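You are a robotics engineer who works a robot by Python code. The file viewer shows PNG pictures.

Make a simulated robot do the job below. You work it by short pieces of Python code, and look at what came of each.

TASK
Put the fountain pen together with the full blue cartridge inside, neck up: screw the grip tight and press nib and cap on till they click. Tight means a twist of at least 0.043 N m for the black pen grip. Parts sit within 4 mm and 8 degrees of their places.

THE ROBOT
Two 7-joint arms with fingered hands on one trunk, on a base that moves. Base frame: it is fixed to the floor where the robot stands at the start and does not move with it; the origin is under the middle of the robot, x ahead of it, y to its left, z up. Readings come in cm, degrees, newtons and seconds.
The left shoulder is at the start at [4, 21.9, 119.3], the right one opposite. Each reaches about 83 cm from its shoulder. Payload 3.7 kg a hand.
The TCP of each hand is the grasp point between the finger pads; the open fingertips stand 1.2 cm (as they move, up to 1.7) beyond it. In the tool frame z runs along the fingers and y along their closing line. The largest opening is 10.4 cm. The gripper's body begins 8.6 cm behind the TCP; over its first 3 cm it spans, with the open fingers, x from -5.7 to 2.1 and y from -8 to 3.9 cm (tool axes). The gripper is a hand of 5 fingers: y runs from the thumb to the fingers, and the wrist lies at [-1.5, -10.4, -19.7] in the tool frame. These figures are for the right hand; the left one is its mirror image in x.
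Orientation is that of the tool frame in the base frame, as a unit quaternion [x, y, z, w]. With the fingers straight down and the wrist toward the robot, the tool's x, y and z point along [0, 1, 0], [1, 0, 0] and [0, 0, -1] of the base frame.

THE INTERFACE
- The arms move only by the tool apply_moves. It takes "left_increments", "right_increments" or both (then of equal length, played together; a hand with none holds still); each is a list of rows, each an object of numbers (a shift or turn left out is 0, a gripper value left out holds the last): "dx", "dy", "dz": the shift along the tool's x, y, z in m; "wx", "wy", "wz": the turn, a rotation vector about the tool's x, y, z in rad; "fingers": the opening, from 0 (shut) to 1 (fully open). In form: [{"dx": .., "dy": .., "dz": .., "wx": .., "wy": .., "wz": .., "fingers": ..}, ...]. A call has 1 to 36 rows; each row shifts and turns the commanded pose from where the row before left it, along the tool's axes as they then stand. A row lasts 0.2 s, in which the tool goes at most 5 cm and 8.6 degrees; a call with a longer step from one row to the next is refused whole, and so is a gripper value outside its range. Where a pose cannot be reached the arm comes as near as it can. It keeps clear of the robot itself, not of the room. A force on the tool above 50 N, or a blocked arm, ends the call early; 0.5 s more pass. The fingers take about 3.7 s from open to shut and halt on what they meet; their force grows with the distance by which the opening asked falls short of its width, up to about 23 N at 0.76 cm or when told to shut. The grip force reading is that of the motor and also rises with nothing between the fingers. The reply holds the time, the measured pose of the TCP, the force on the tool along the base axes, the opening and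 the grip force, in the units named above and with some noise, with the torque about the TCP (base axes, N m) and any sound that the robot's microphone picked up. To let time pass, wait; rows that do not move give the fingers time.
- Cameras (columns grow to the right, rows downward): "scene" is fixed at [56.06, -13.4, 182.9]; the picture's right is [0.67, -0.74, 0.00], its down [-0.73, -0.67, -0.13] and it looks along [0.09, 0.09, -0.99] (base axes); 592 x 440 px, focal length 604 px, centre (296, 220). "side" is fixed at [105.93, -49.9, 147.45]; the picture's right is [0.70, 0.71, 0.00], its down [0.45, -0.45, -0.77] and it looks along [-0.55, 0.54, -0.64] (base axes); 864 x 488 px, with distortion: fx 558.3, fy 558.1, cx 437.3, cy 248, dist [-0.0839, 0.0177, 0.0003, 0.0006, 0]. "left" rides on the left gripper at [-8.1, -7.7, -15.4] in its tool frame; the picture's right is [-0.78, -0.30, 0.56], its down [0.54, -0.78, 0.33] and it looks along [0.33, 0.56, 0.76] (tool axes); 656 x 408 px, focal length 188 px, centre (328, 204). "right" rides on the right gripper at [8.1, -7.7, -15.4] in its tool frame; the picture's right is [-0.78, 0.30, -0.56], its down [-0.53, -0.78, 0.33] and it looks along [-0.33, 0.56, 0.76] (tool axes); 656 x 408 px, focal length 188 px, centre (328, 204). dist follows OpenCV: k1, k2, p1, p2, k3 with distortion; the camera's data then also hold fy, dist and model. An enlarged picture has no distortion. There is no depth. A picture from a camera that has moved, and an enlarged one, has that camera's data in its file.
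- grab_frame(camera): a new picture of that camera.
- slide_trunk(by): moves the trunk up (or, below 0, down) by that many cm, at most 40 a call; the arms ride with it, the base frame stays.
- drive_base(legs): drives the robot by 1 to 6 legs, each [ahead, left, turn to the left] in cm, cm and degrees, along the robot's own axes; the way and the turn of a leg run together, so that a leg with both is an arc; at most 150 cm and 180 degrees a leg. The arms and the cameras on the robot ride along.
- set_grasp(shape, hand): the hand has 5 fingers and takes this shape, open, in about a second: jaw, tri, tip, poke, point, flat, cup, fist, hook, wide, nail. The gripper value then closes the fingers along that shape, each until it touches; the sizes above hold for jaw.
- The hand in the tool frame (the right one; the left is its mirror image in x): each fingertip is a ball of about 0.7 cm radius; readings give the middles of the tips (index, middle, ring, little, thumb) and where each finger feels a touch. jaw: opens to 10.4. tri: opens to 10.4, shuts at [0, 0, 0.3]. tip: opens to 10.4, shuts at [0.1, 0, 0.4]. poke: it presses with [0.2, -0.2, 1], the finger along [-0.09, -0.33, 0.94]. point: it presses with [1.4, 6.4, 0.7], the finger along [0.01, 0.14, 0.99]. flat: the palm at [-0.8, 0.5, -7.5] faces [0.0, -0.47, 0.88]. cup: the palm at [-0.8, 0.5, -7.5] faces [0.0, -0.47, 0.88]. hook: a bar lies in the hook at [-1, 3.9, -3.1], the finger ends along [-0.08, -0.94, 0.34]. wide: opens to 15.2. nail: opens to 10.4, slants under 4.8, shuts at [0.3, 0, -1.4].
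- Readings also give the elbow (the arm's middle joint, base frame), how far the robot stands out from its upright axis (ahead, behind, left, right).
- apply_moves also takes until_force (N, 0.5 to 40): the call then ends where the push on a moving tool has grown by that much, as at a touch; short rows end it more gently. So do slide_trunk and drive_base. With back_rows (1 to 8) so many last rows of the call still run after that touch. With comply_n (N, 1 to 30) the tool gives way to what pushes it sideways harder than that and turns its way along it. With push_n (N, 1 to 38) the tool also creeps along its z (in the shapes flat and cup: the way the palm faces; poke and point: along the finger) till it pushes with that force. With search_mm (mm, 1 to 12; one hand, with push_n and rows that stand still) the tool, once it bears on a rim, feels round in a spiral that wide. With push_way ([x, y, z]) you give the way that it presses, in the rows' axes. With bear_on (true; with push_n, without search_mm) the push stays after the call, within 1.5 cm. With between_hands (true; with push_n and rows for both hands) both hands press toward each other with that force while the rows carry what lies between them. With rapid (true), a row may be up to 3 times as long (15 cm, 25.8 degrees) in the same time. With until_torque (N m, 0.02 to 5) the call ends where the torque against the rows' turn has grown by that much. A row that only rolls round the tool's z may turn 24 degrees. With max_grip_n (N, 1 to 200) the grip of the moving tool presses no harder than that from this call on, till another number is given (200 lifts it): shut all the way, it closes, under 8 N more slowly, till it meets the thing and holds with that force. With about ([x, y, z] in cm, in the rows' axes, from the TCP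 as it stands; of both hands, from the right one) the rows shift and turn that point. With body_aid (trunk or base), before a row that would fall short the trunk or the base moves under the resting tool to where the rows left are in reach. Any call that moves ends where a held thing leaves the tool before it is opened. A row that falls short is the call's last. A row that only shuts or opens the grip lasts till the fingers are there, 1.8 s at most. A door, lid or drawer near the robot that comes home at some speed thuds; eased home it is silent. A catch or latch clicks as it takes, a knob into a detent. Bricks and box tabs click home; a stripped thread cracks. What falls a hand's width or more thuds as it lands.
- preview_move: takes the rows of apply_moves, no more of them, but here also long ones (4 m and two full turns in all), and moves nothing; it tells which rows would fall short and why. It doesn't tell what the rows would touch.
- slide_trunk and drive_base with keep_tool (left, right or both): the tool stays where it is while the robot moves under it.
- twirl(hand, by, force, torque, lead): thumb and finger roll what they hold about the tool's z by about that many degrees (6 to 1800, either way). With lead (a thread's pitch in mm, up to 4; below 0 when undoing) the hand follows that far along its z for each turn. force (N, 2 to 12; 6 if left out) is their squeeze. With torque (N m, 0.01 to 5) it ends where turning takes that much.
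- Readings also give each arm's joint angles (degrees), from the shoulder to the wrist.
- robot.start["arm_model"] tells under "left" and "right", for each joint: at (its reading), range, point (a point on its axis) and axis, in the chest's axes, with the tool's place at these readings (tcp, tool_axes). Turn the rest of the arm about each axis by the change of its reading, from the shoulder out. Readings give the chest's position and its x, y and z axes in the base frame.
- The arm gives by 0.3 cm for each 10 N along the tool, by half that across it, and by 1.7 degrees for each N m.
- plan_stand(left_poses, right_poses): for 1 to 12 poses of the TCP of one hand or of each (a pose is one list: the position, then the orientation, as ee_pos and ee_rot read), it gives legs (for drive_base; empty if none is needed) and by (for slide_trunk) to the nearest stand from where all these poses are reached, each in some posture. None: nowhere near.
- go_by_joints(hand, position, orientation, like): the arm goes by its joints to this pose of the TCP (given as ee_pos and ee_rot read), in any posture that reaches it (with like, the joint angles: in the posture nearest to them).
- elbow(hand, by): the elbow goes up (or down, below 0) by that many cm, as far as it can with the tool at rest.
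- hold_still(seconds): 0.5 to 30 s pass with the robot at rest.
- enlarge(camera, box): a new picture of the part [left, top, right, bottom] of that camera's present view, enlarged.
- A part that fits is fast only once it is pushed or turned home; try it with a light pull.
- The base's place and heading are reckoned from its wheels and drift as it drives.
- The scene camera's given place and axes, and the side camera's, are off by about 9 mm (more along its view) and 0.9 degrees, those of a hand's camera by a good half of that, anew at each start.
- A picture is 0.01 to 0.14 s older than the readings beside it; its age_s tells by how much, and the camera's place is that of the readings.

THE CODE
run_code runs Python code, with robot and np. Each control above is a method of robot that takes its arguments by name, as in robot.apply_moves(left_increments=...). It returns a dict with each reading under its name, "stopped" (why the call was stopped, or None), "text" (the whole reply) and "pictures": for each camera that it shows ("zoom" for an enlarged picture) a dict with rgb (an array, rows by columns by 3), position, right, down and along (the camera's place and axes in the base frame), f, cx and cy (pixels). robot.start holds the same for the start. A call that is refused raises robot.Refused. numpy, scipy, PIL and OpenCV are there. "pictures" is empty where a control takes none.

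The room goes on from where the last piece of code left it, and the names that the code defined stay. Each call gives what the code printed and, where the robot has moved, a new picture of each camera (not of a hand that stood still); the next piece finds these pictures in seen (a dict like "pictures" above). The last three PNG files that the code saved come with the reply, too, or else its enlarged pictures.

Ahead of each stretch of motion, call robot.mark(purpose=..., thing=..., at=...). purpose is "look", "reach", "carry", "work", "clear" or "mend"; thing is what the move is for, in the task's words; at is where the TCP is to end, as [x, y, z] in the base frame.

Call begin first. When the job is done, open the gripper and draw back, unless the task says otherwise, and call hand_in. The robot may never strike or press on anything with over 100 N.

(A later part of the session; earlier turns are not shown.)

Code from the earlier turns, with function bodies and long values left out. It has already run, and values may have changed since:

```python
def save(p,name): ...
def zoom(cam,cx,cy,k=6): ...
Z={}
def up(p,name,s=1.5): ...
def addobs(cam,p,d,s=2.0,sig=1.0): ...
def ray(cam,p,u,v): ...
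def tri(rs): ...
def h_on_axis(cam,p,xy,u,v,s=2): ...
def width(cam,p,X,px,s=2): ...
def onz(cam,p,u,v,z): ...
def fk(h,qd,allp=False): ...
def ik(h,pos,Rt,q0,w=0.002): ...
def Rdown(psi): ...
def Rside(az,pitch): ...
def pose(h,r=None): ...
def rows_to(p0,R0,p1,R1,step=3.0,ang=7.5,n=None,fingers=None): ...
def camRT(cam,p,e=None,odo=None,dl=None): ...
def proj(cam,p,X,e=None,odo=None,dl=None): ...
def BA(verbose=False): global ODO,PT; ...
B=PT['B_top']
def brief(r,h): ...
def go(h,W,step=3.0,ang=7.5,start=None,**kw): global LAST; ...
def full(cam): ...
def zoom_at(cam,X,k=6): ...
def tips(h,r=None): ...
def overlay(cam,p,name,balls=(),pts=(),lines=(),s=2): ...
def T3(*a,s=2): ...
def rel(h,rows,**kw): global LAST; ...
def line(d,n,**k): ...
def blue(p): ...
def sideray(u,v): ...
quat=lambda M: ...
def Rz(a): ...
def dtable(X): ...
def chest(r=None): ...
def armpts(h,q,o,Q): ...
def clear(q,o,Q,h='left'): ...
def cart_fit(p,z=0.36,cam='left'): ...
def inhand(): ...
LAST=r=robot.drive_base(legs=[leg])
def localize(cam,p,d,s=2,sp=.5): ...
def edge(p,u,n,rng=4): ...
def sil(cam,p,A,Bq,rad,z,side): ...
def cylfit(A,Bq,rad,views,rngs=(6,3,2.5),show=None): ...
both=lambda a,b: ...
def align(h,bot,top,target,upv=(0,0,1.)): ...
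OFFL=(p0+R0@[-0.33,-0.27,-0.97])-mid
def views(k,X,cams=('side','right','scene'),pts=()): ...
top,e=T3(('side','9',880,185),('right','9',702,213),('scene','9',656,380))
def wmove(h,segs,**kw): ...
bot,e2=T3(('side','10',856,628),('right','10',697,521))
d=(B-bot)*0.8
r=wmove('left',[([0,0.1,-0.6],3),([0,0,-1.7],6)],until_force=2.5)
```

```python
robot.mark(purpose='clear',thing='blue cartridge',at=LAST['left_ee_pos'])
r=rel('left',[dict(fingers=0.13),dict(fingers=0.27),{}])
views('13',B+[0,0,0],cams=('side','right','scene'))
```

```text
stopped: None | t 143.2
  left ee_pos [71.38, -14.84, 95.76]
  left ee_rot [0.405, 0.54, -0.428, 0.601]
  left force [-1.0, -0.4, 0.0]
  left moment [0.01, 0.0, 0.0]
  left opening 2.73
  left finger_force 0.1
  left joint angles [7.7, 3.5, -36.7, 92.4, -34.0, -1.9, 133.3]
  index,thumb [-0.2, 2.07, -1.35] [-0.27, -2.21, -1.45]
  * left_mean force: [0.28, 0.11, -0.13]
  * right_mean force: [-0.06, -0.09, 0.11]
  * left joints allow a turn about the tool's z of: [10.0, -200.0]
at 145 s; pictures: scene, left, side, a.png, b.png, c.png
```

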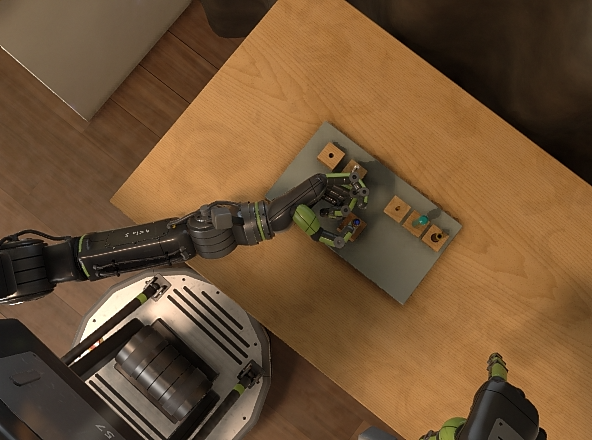

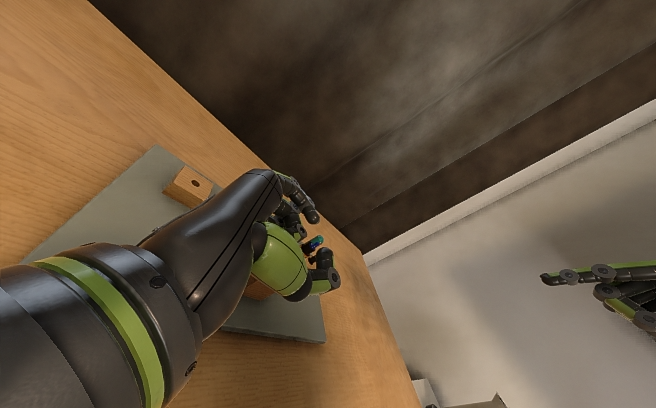

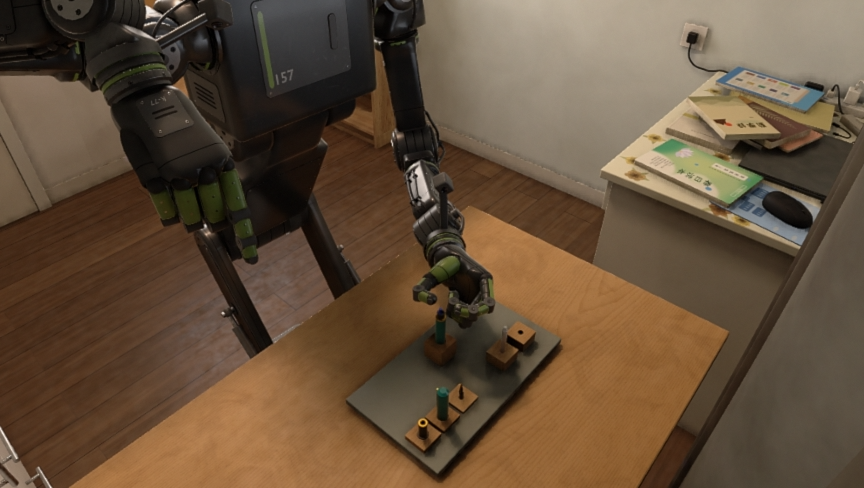

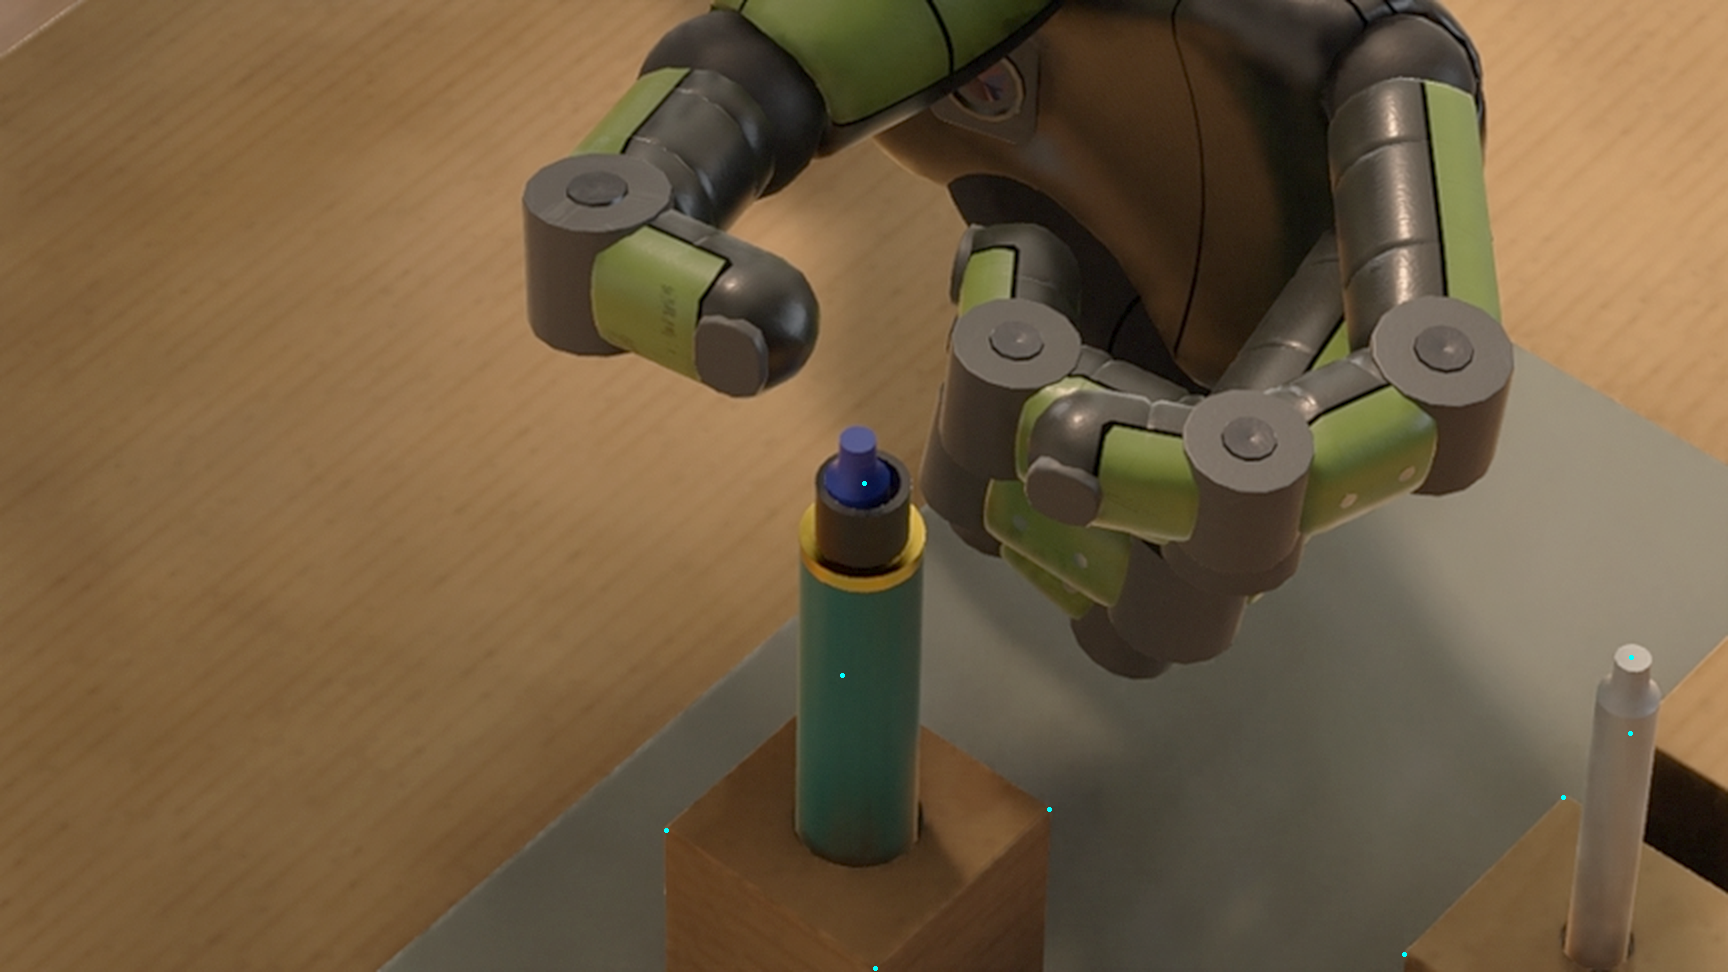

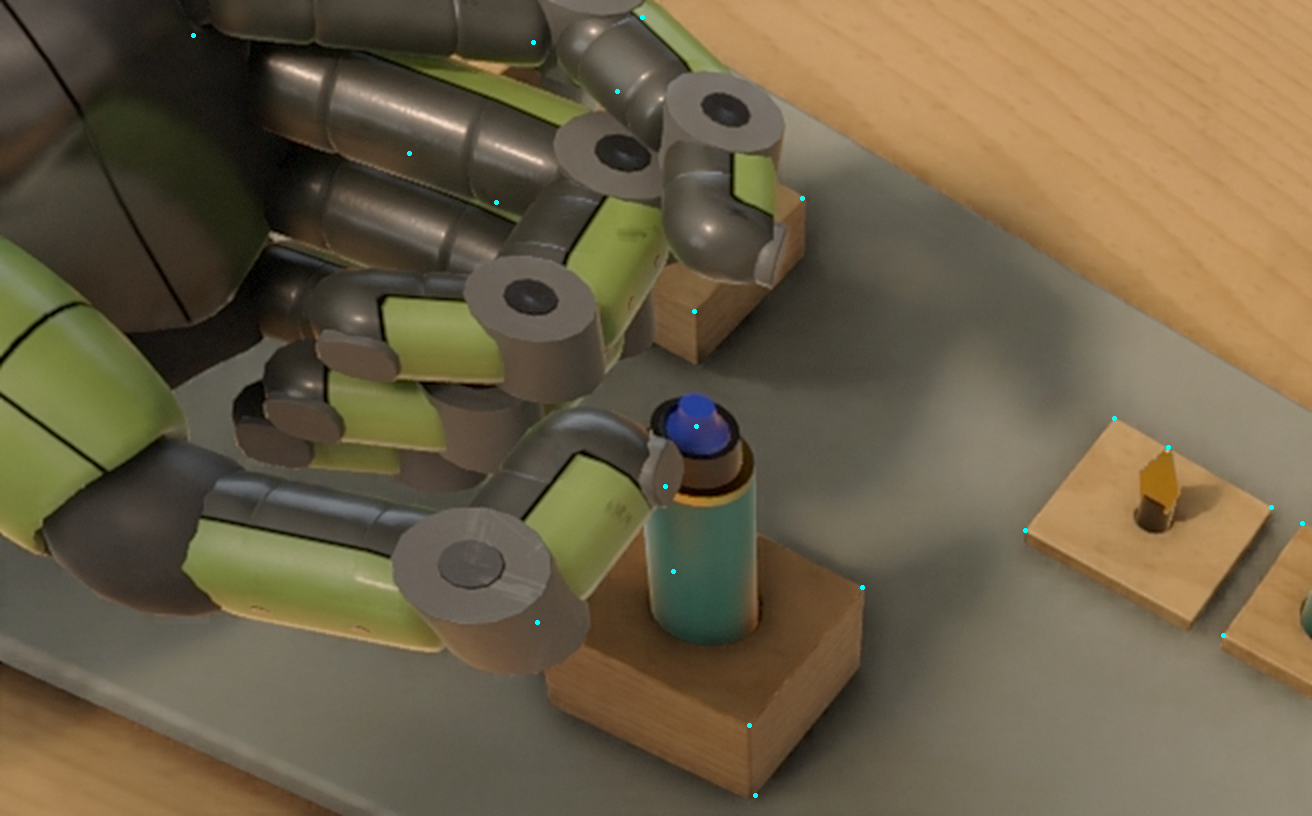

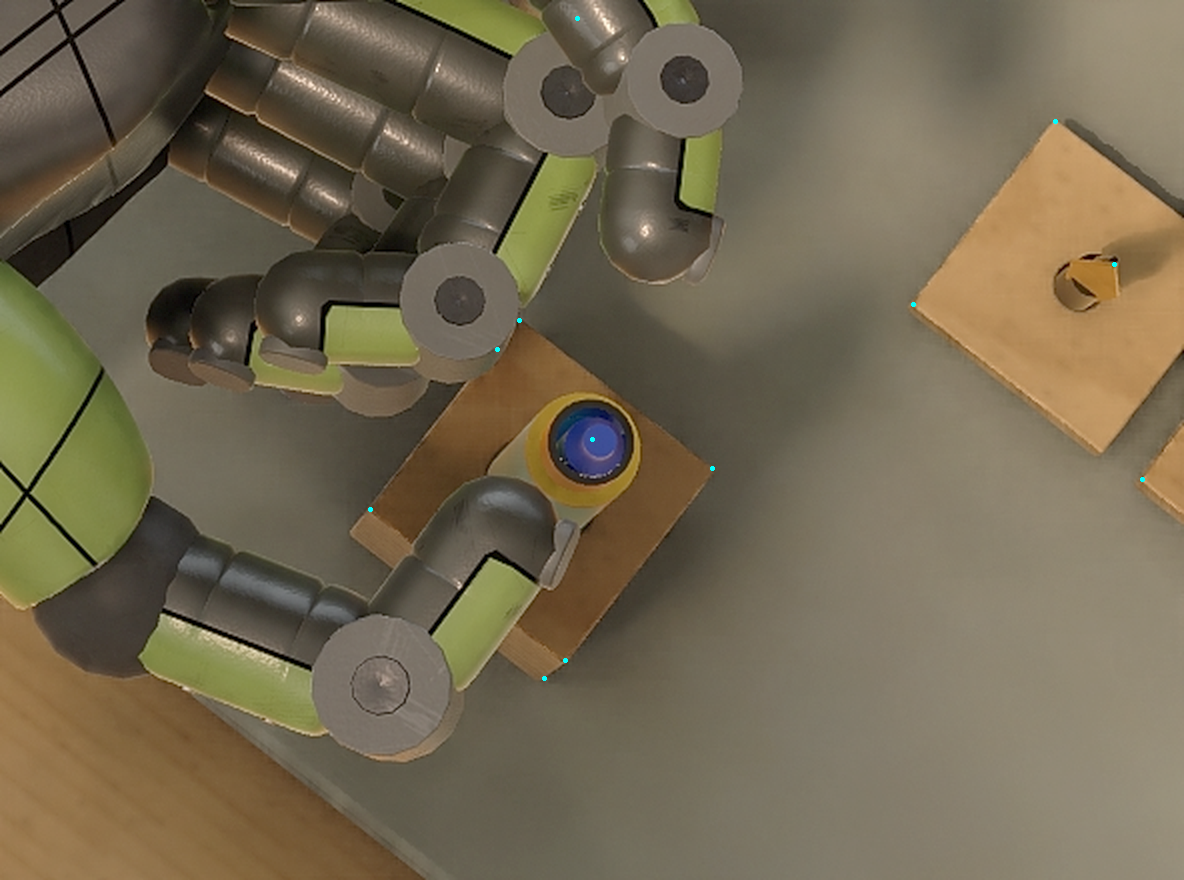

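```python
RH=Rside(-82,15)
p0,R0=pose('left')
pin=np.array([-0.27,-0.07,-1.4])
pH=np.array([B[0],B[1],92.0])+OFFL-RH@pin
robot.mark(purpose='reach',thing='pen barrel',at=pH.round(1).tolist())
print(p0,pH)
r=go('left',[(pH,RH)],step=0.7,ang=4)
views('14',B+[0,0,-2],cams=('side','right','scene'),pts=[tips('left')[0]-OFFL,tips('left')[4]-OFFL])
o,Q=chest(); G=PT['G_top']; q0=np.array(r['right_joint angles'])
for seed in ([85,44,-101,94,-125,50,-125.],):
    q1,e,m=ik('right',Q.T@(G+[0,-2,9]-o),Q.T@Rdown(10),np.array(seed));print(q1.round(),e,m)
    for s in np.linspace(0,1,9):
        a=armpts('right',q0+(q1-q0)*s,o,Q); print(a[3].round(),a[4][:,2].round(2),a[1].round())
```

```text
[ 71.38 -14.84  95.76] [ 70.93846978 -15.26759421  91.51981516]
stopped: None | t 146.5
  left ee_pos [70.87, -15.31, 91.67]
  left ee_rot [0.521, 0.598, -0.397, 0.461]
  left force [0.1, -0.2, -0.2]
  left moment [0.02, -0.04, 0.01]
  left opening 2.73
  left finger_force 0.2
  left joint angles [31.2, 21.8, -65.3, 95.2, -16.7, -20.1, 136.1]
  index,thumb [-0.2, 2.07, -1.35] [-0.27, -2.21, -1.45]
  * left joints allow a turn about the tool's z of: [330.0, -180.0]
[  91.   52.  -99.  100. -119.   55. -131.] 0.0002748670384171298 41.473483397197185
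[ 60. -35. 115.] [-0. -0. -1.] [ 29. -57. 131.]
[ 62. -38. 113.] [ 0.02  0.12 -0.99] [ 28. -58. 128.]
[ 64. -39. 110.] [ 0.03  0.22 -0.98] [ 28. -58. 124.]
[ 66. -39. 107.] [ 0.03  0.3  -0.95] [ 30. -58. 120.]
[ 69. -36. 104.] [ 0.01  0.34 -0.94] [ 33. -58. 118.]
[ 71. -33. 102.] [-0.02  0.34 -0.94] [ 37. -56. 117.]
[ 73. -30. 100.] [-0.04  0.28 -0.96] [ 41. -55. 117.]
[ 76. -27.  99.] [-0.04  0.17 -0.99] [ 44. -53. 119.]
[ 78. -27.  98.] [ 0.  0. -1.] [ 48. -50. 122.]
at 148 s; pictures: scene, left, side, a.png, b.png, c.png
```

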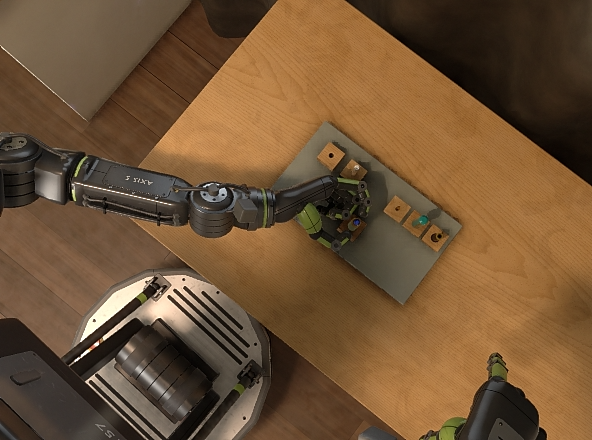

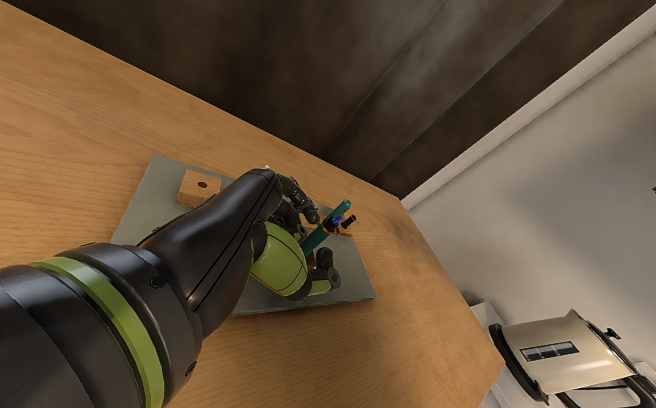

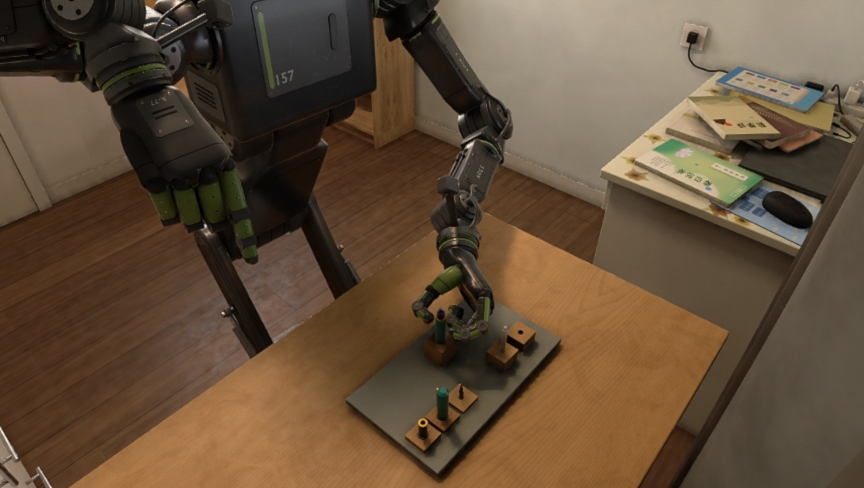

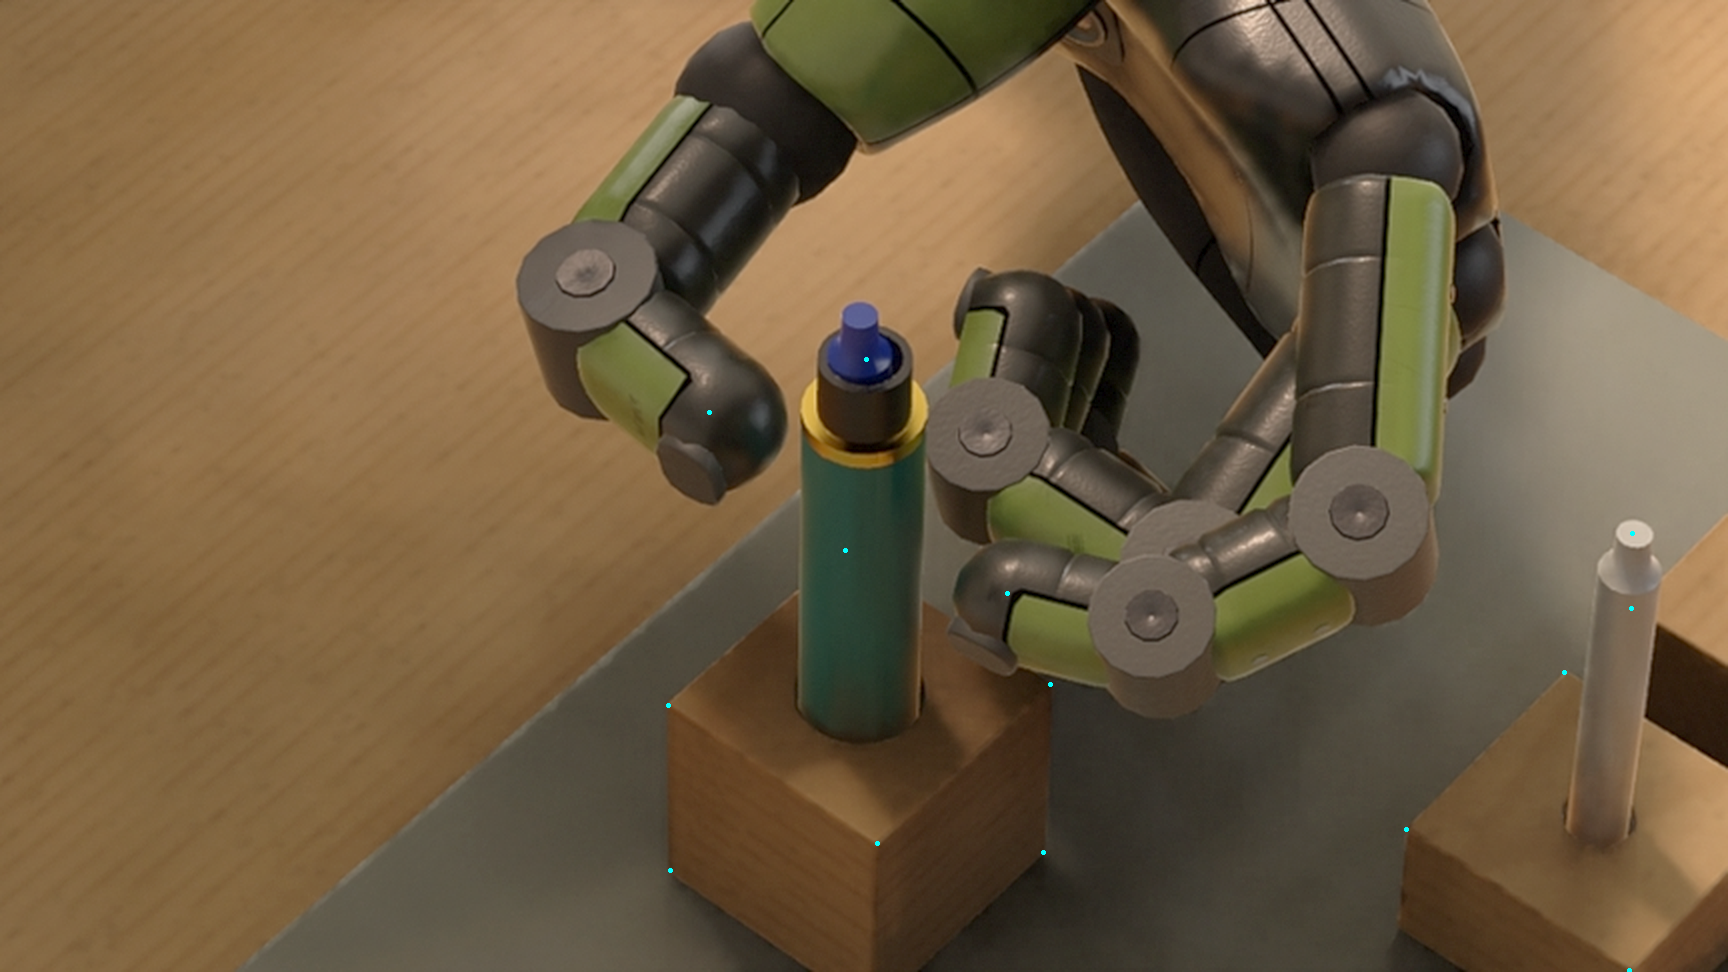

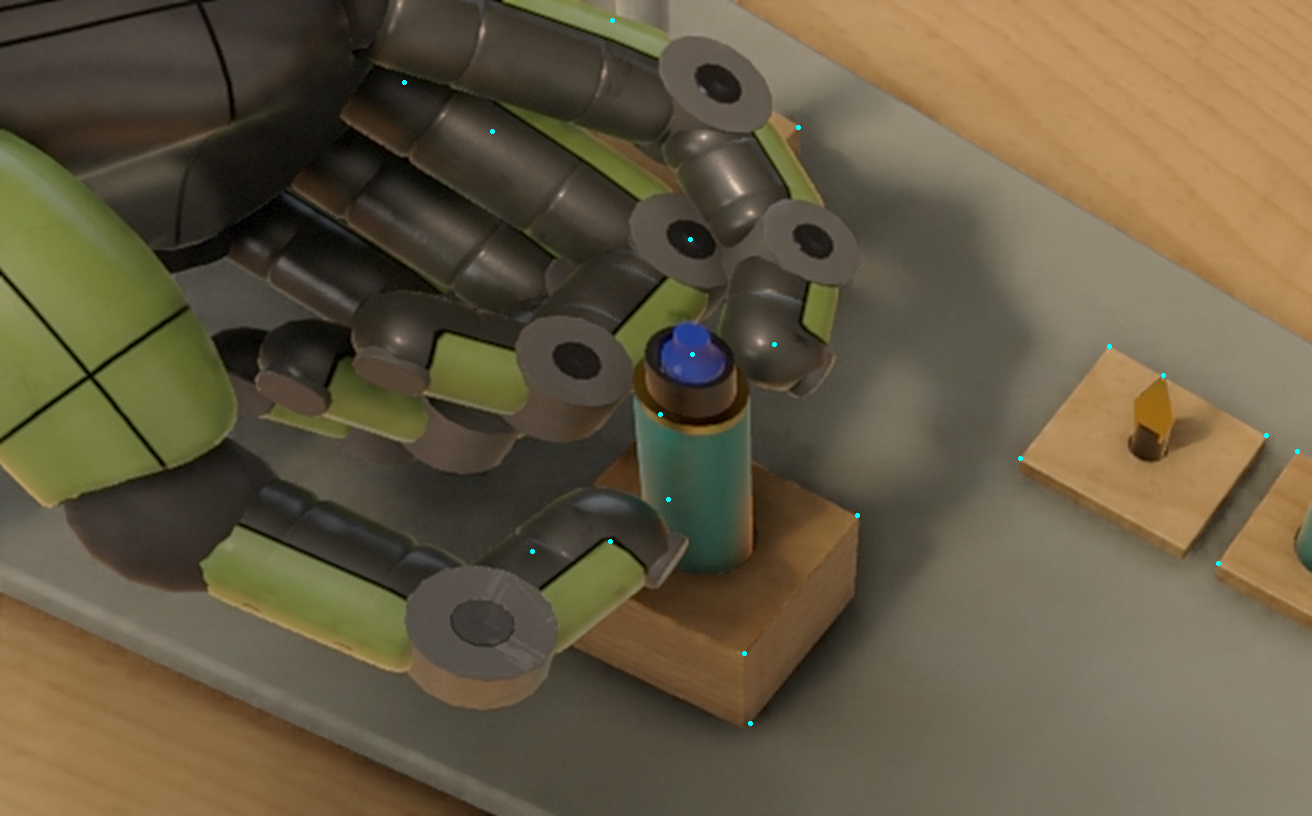

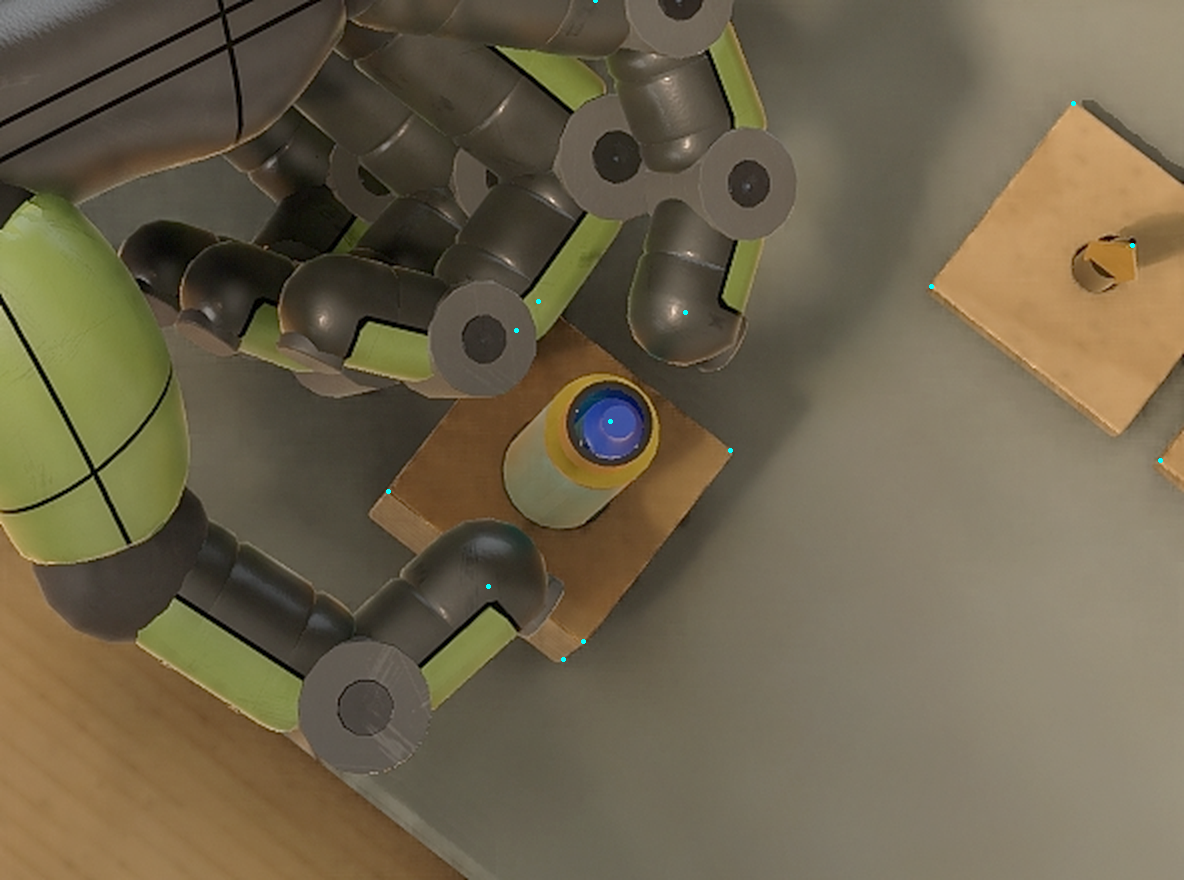

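```python
RG=Rdown(10); OFFR=OFFL.copy()
robot.mark(purpose='reach',thing='black pen grip',at=(G+OFFR-[0,0,.5]).round(1).tolist())
LAST=r=robot.go_by_joints(hand='right',position=(G+OFFR+[0,-2,10]).tolist(),orientation=quat(RG),like=[88,52,-97,100,-121,56,-129]); brief(r,'right')
if r['stopped'] is None:
    r=go('right',[(G+OFFR+[0,-.3,4],RG,0.21,0.75),(G+OFFR-RG[:,0]*0.05+[0,0,1.7],RG,0.21,0.5)])
    T=tips('right')
    for c,n in(('side','a'),('left','b'),('right','c')):
        Z[c+'15']=zoom_at(c,G+[0,0,0.5]); of=OFFR if c=='side' else 0; overlay(c,Z[c+'15'],n+'.png',[(T[0]-of,.7),(T[4]-of,.7)],[v+OFFR-of for v in PT.values()])
```

```text
stopped: None | t 152.5
  right ee_pos [78.57, -26.91, 99.39]
  right ee_rot [0.642, 0.767, 0.001, -0.003]
  right force [0.5, 0.4, 0.9]
  right moment [-0.01, 0.0, -0.04]
  right opening 9.77
  right finger_force 0.1
  right joint angles [89.8, 52.8, -94.4, 100.0, -116.6, 57.4, -133.6]
  index,thumb [-0.01, 5.83, 0.23] [0.01, -6.09, 0.15]
stopped: None | t 156.0
  right ee_pos [78.85, -24.83, 91.18]
  right ee_rot [0.644, 0.765, -0.001, 0.002]
  right force [0.3, 0.3, -0.2]
  right moment [-0.04, -0.05, -0.01]
  right opening 2.21
  right finger_force 0.1
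  right joint angles [80.6, 48.1, -96.9, 96.8, -128.6, 51.5, -125.5]
  index,thumb [0.11, 1.71, 0.45] [0.02, -1.94, 0.38]
  * right joints allow a turn about the tool's z of: [150.0, -20.0]
at 156 s; pictures: scene, right, side, a.png, b.png, c.png
```

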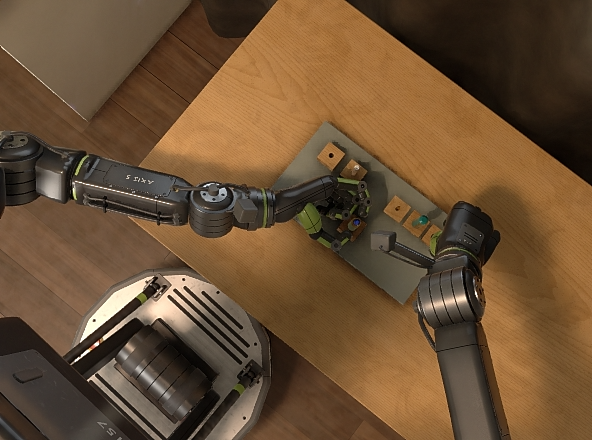

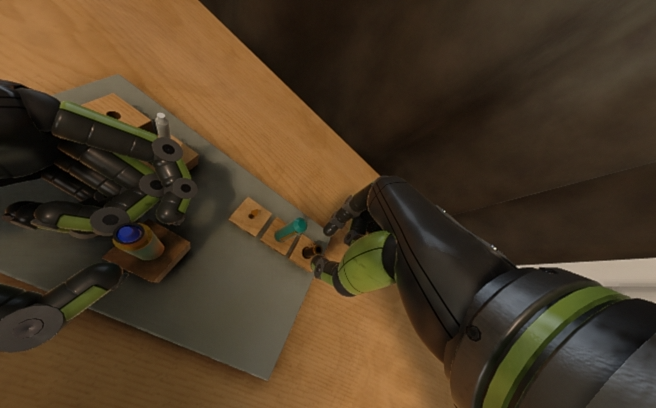

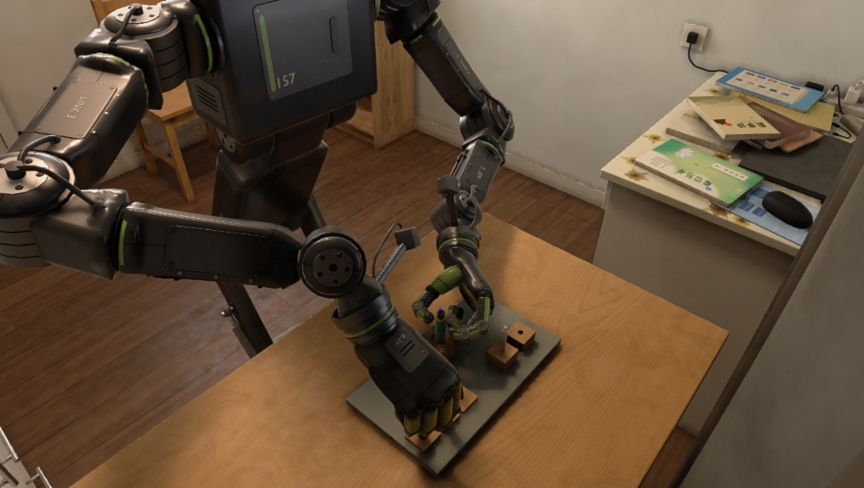

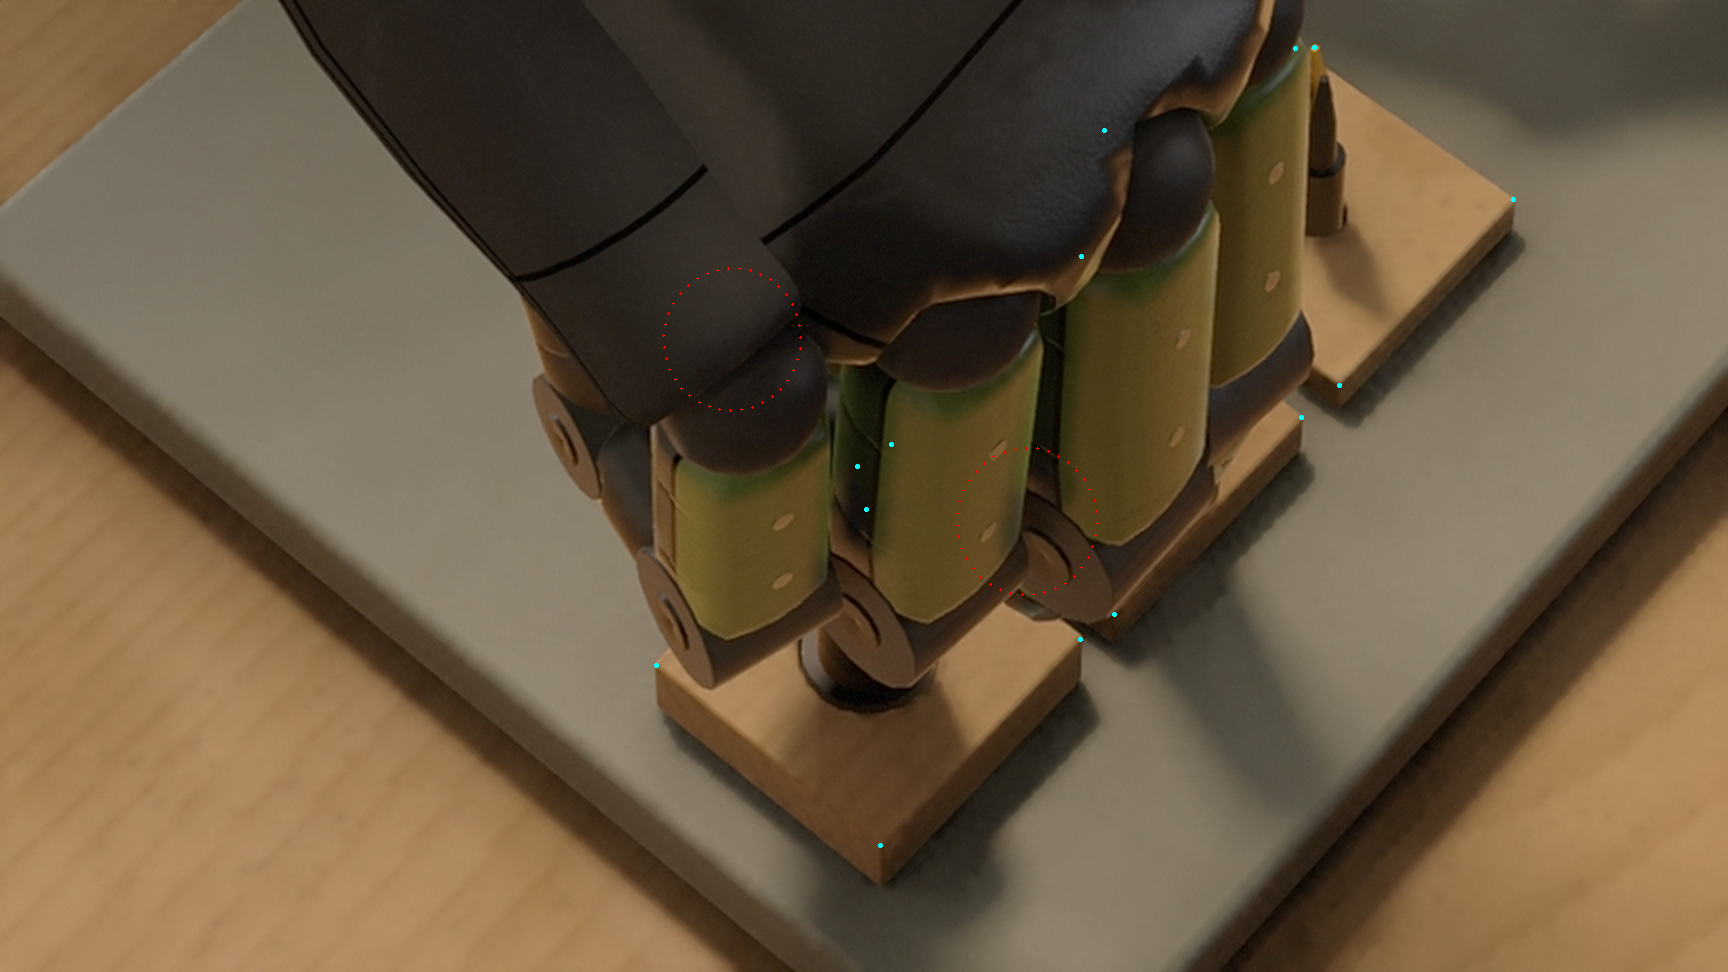

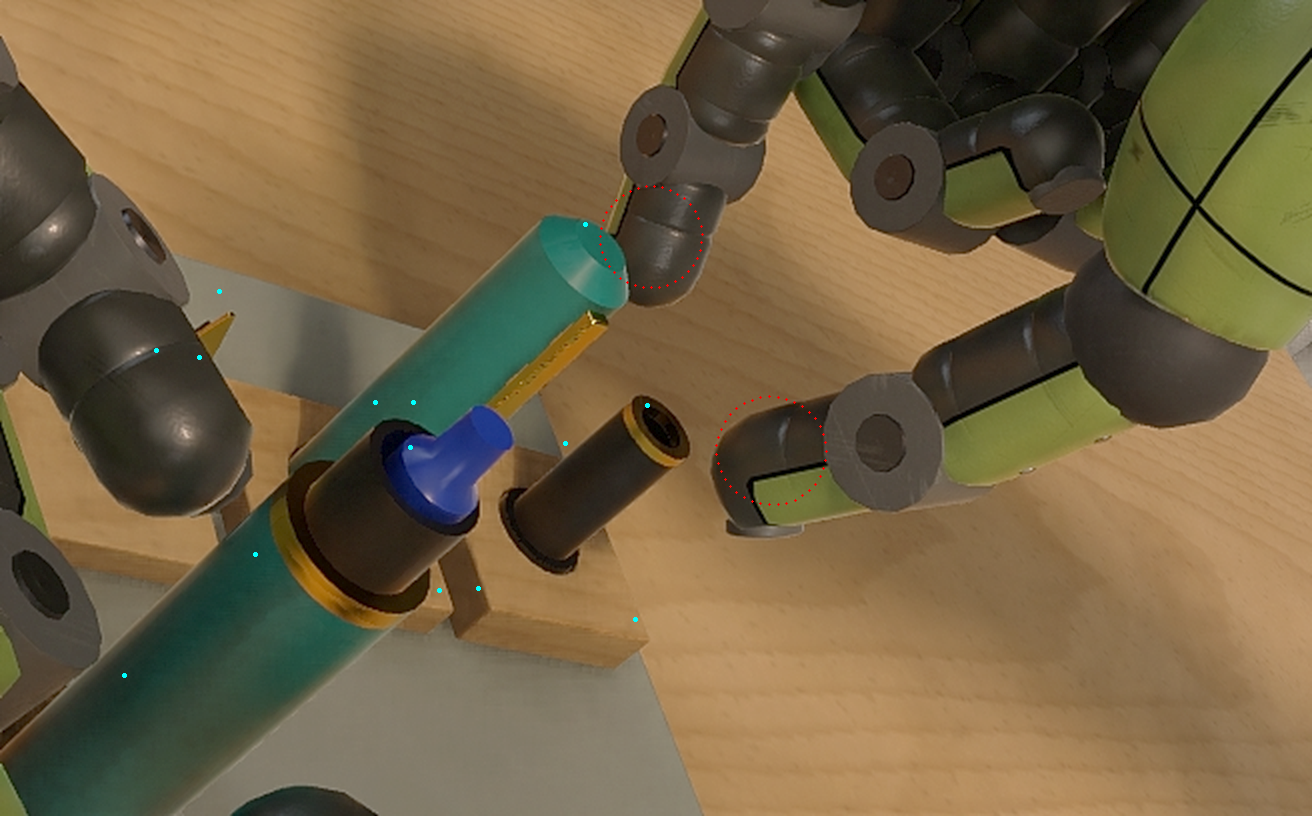

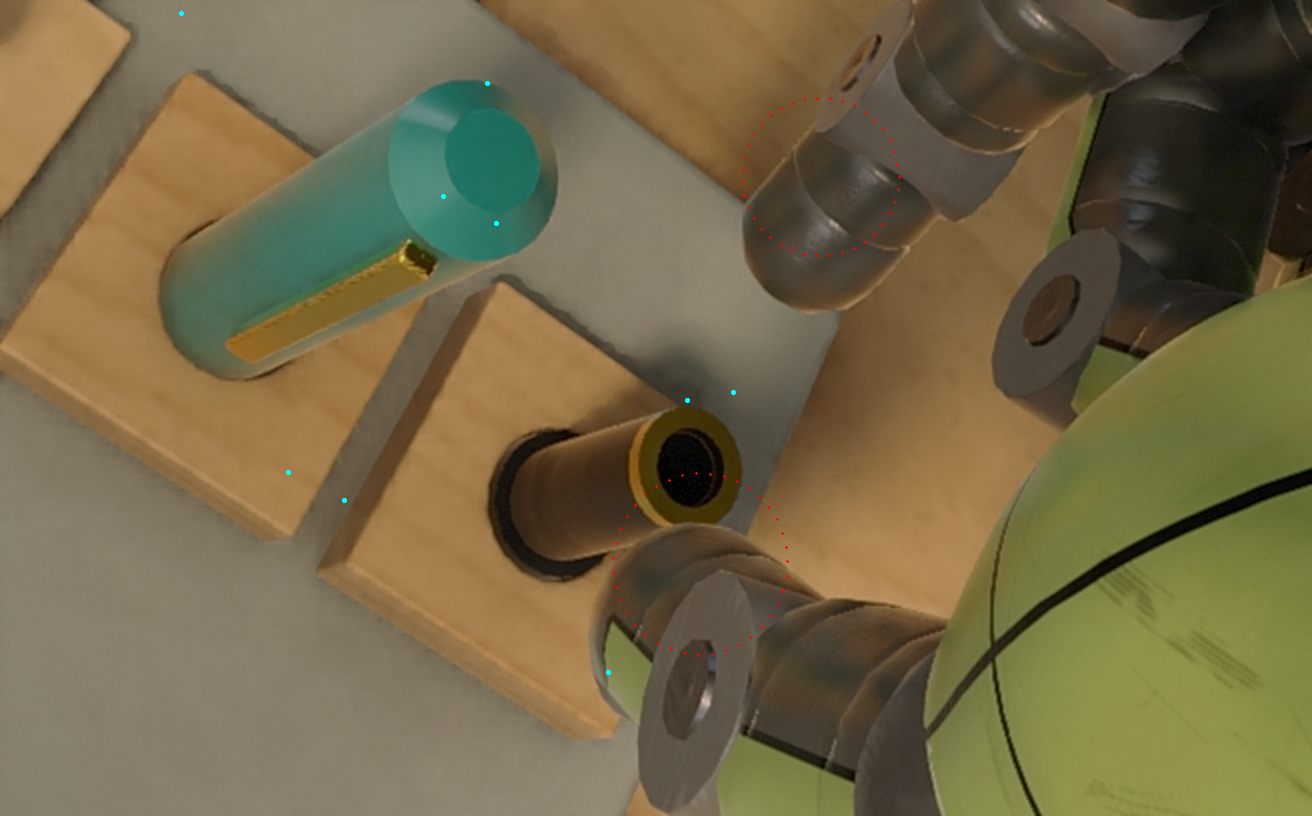

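```python
dR15=dict(C_pp=(183,74),C_top=(492,159),G_pp=(496,283),G_mp=(339,572),G_top=(690,467),N_pm=(128,35),C_mm=(293,535))
dL15=dict(C_top=(596,247),G_top=(662,427),G_mm=(648,641),G_mp=(485,611),N_top=(233,314))
DLR=localize('right',Z['right15'],dR15); DLL=localize('left',Z['left15'],dL15)
Z['right15w']=zoom('right',200,200,2.2); Z['right15w']['dl']=DLR; overlay('right',Z['right15w'],'a.png',[],list(PT.values()),s=2.5)
Z['left15w']=zoom('left',275,215,3); Z['left15w']['dl']=DLL; overlay('left',Z['left15w'],'b.png',[],list(PT.values()),s=2.5)
```

```text
right dl [-0.6  -0.39 -0.22] [ 0.3   0.11 -0.25] res 3.8
left dl [-0.31  0.1  -0.34] [ 0.16 -0.25 -0.09] res 2.4
at 156 s; pictures: a.png, b.png
```

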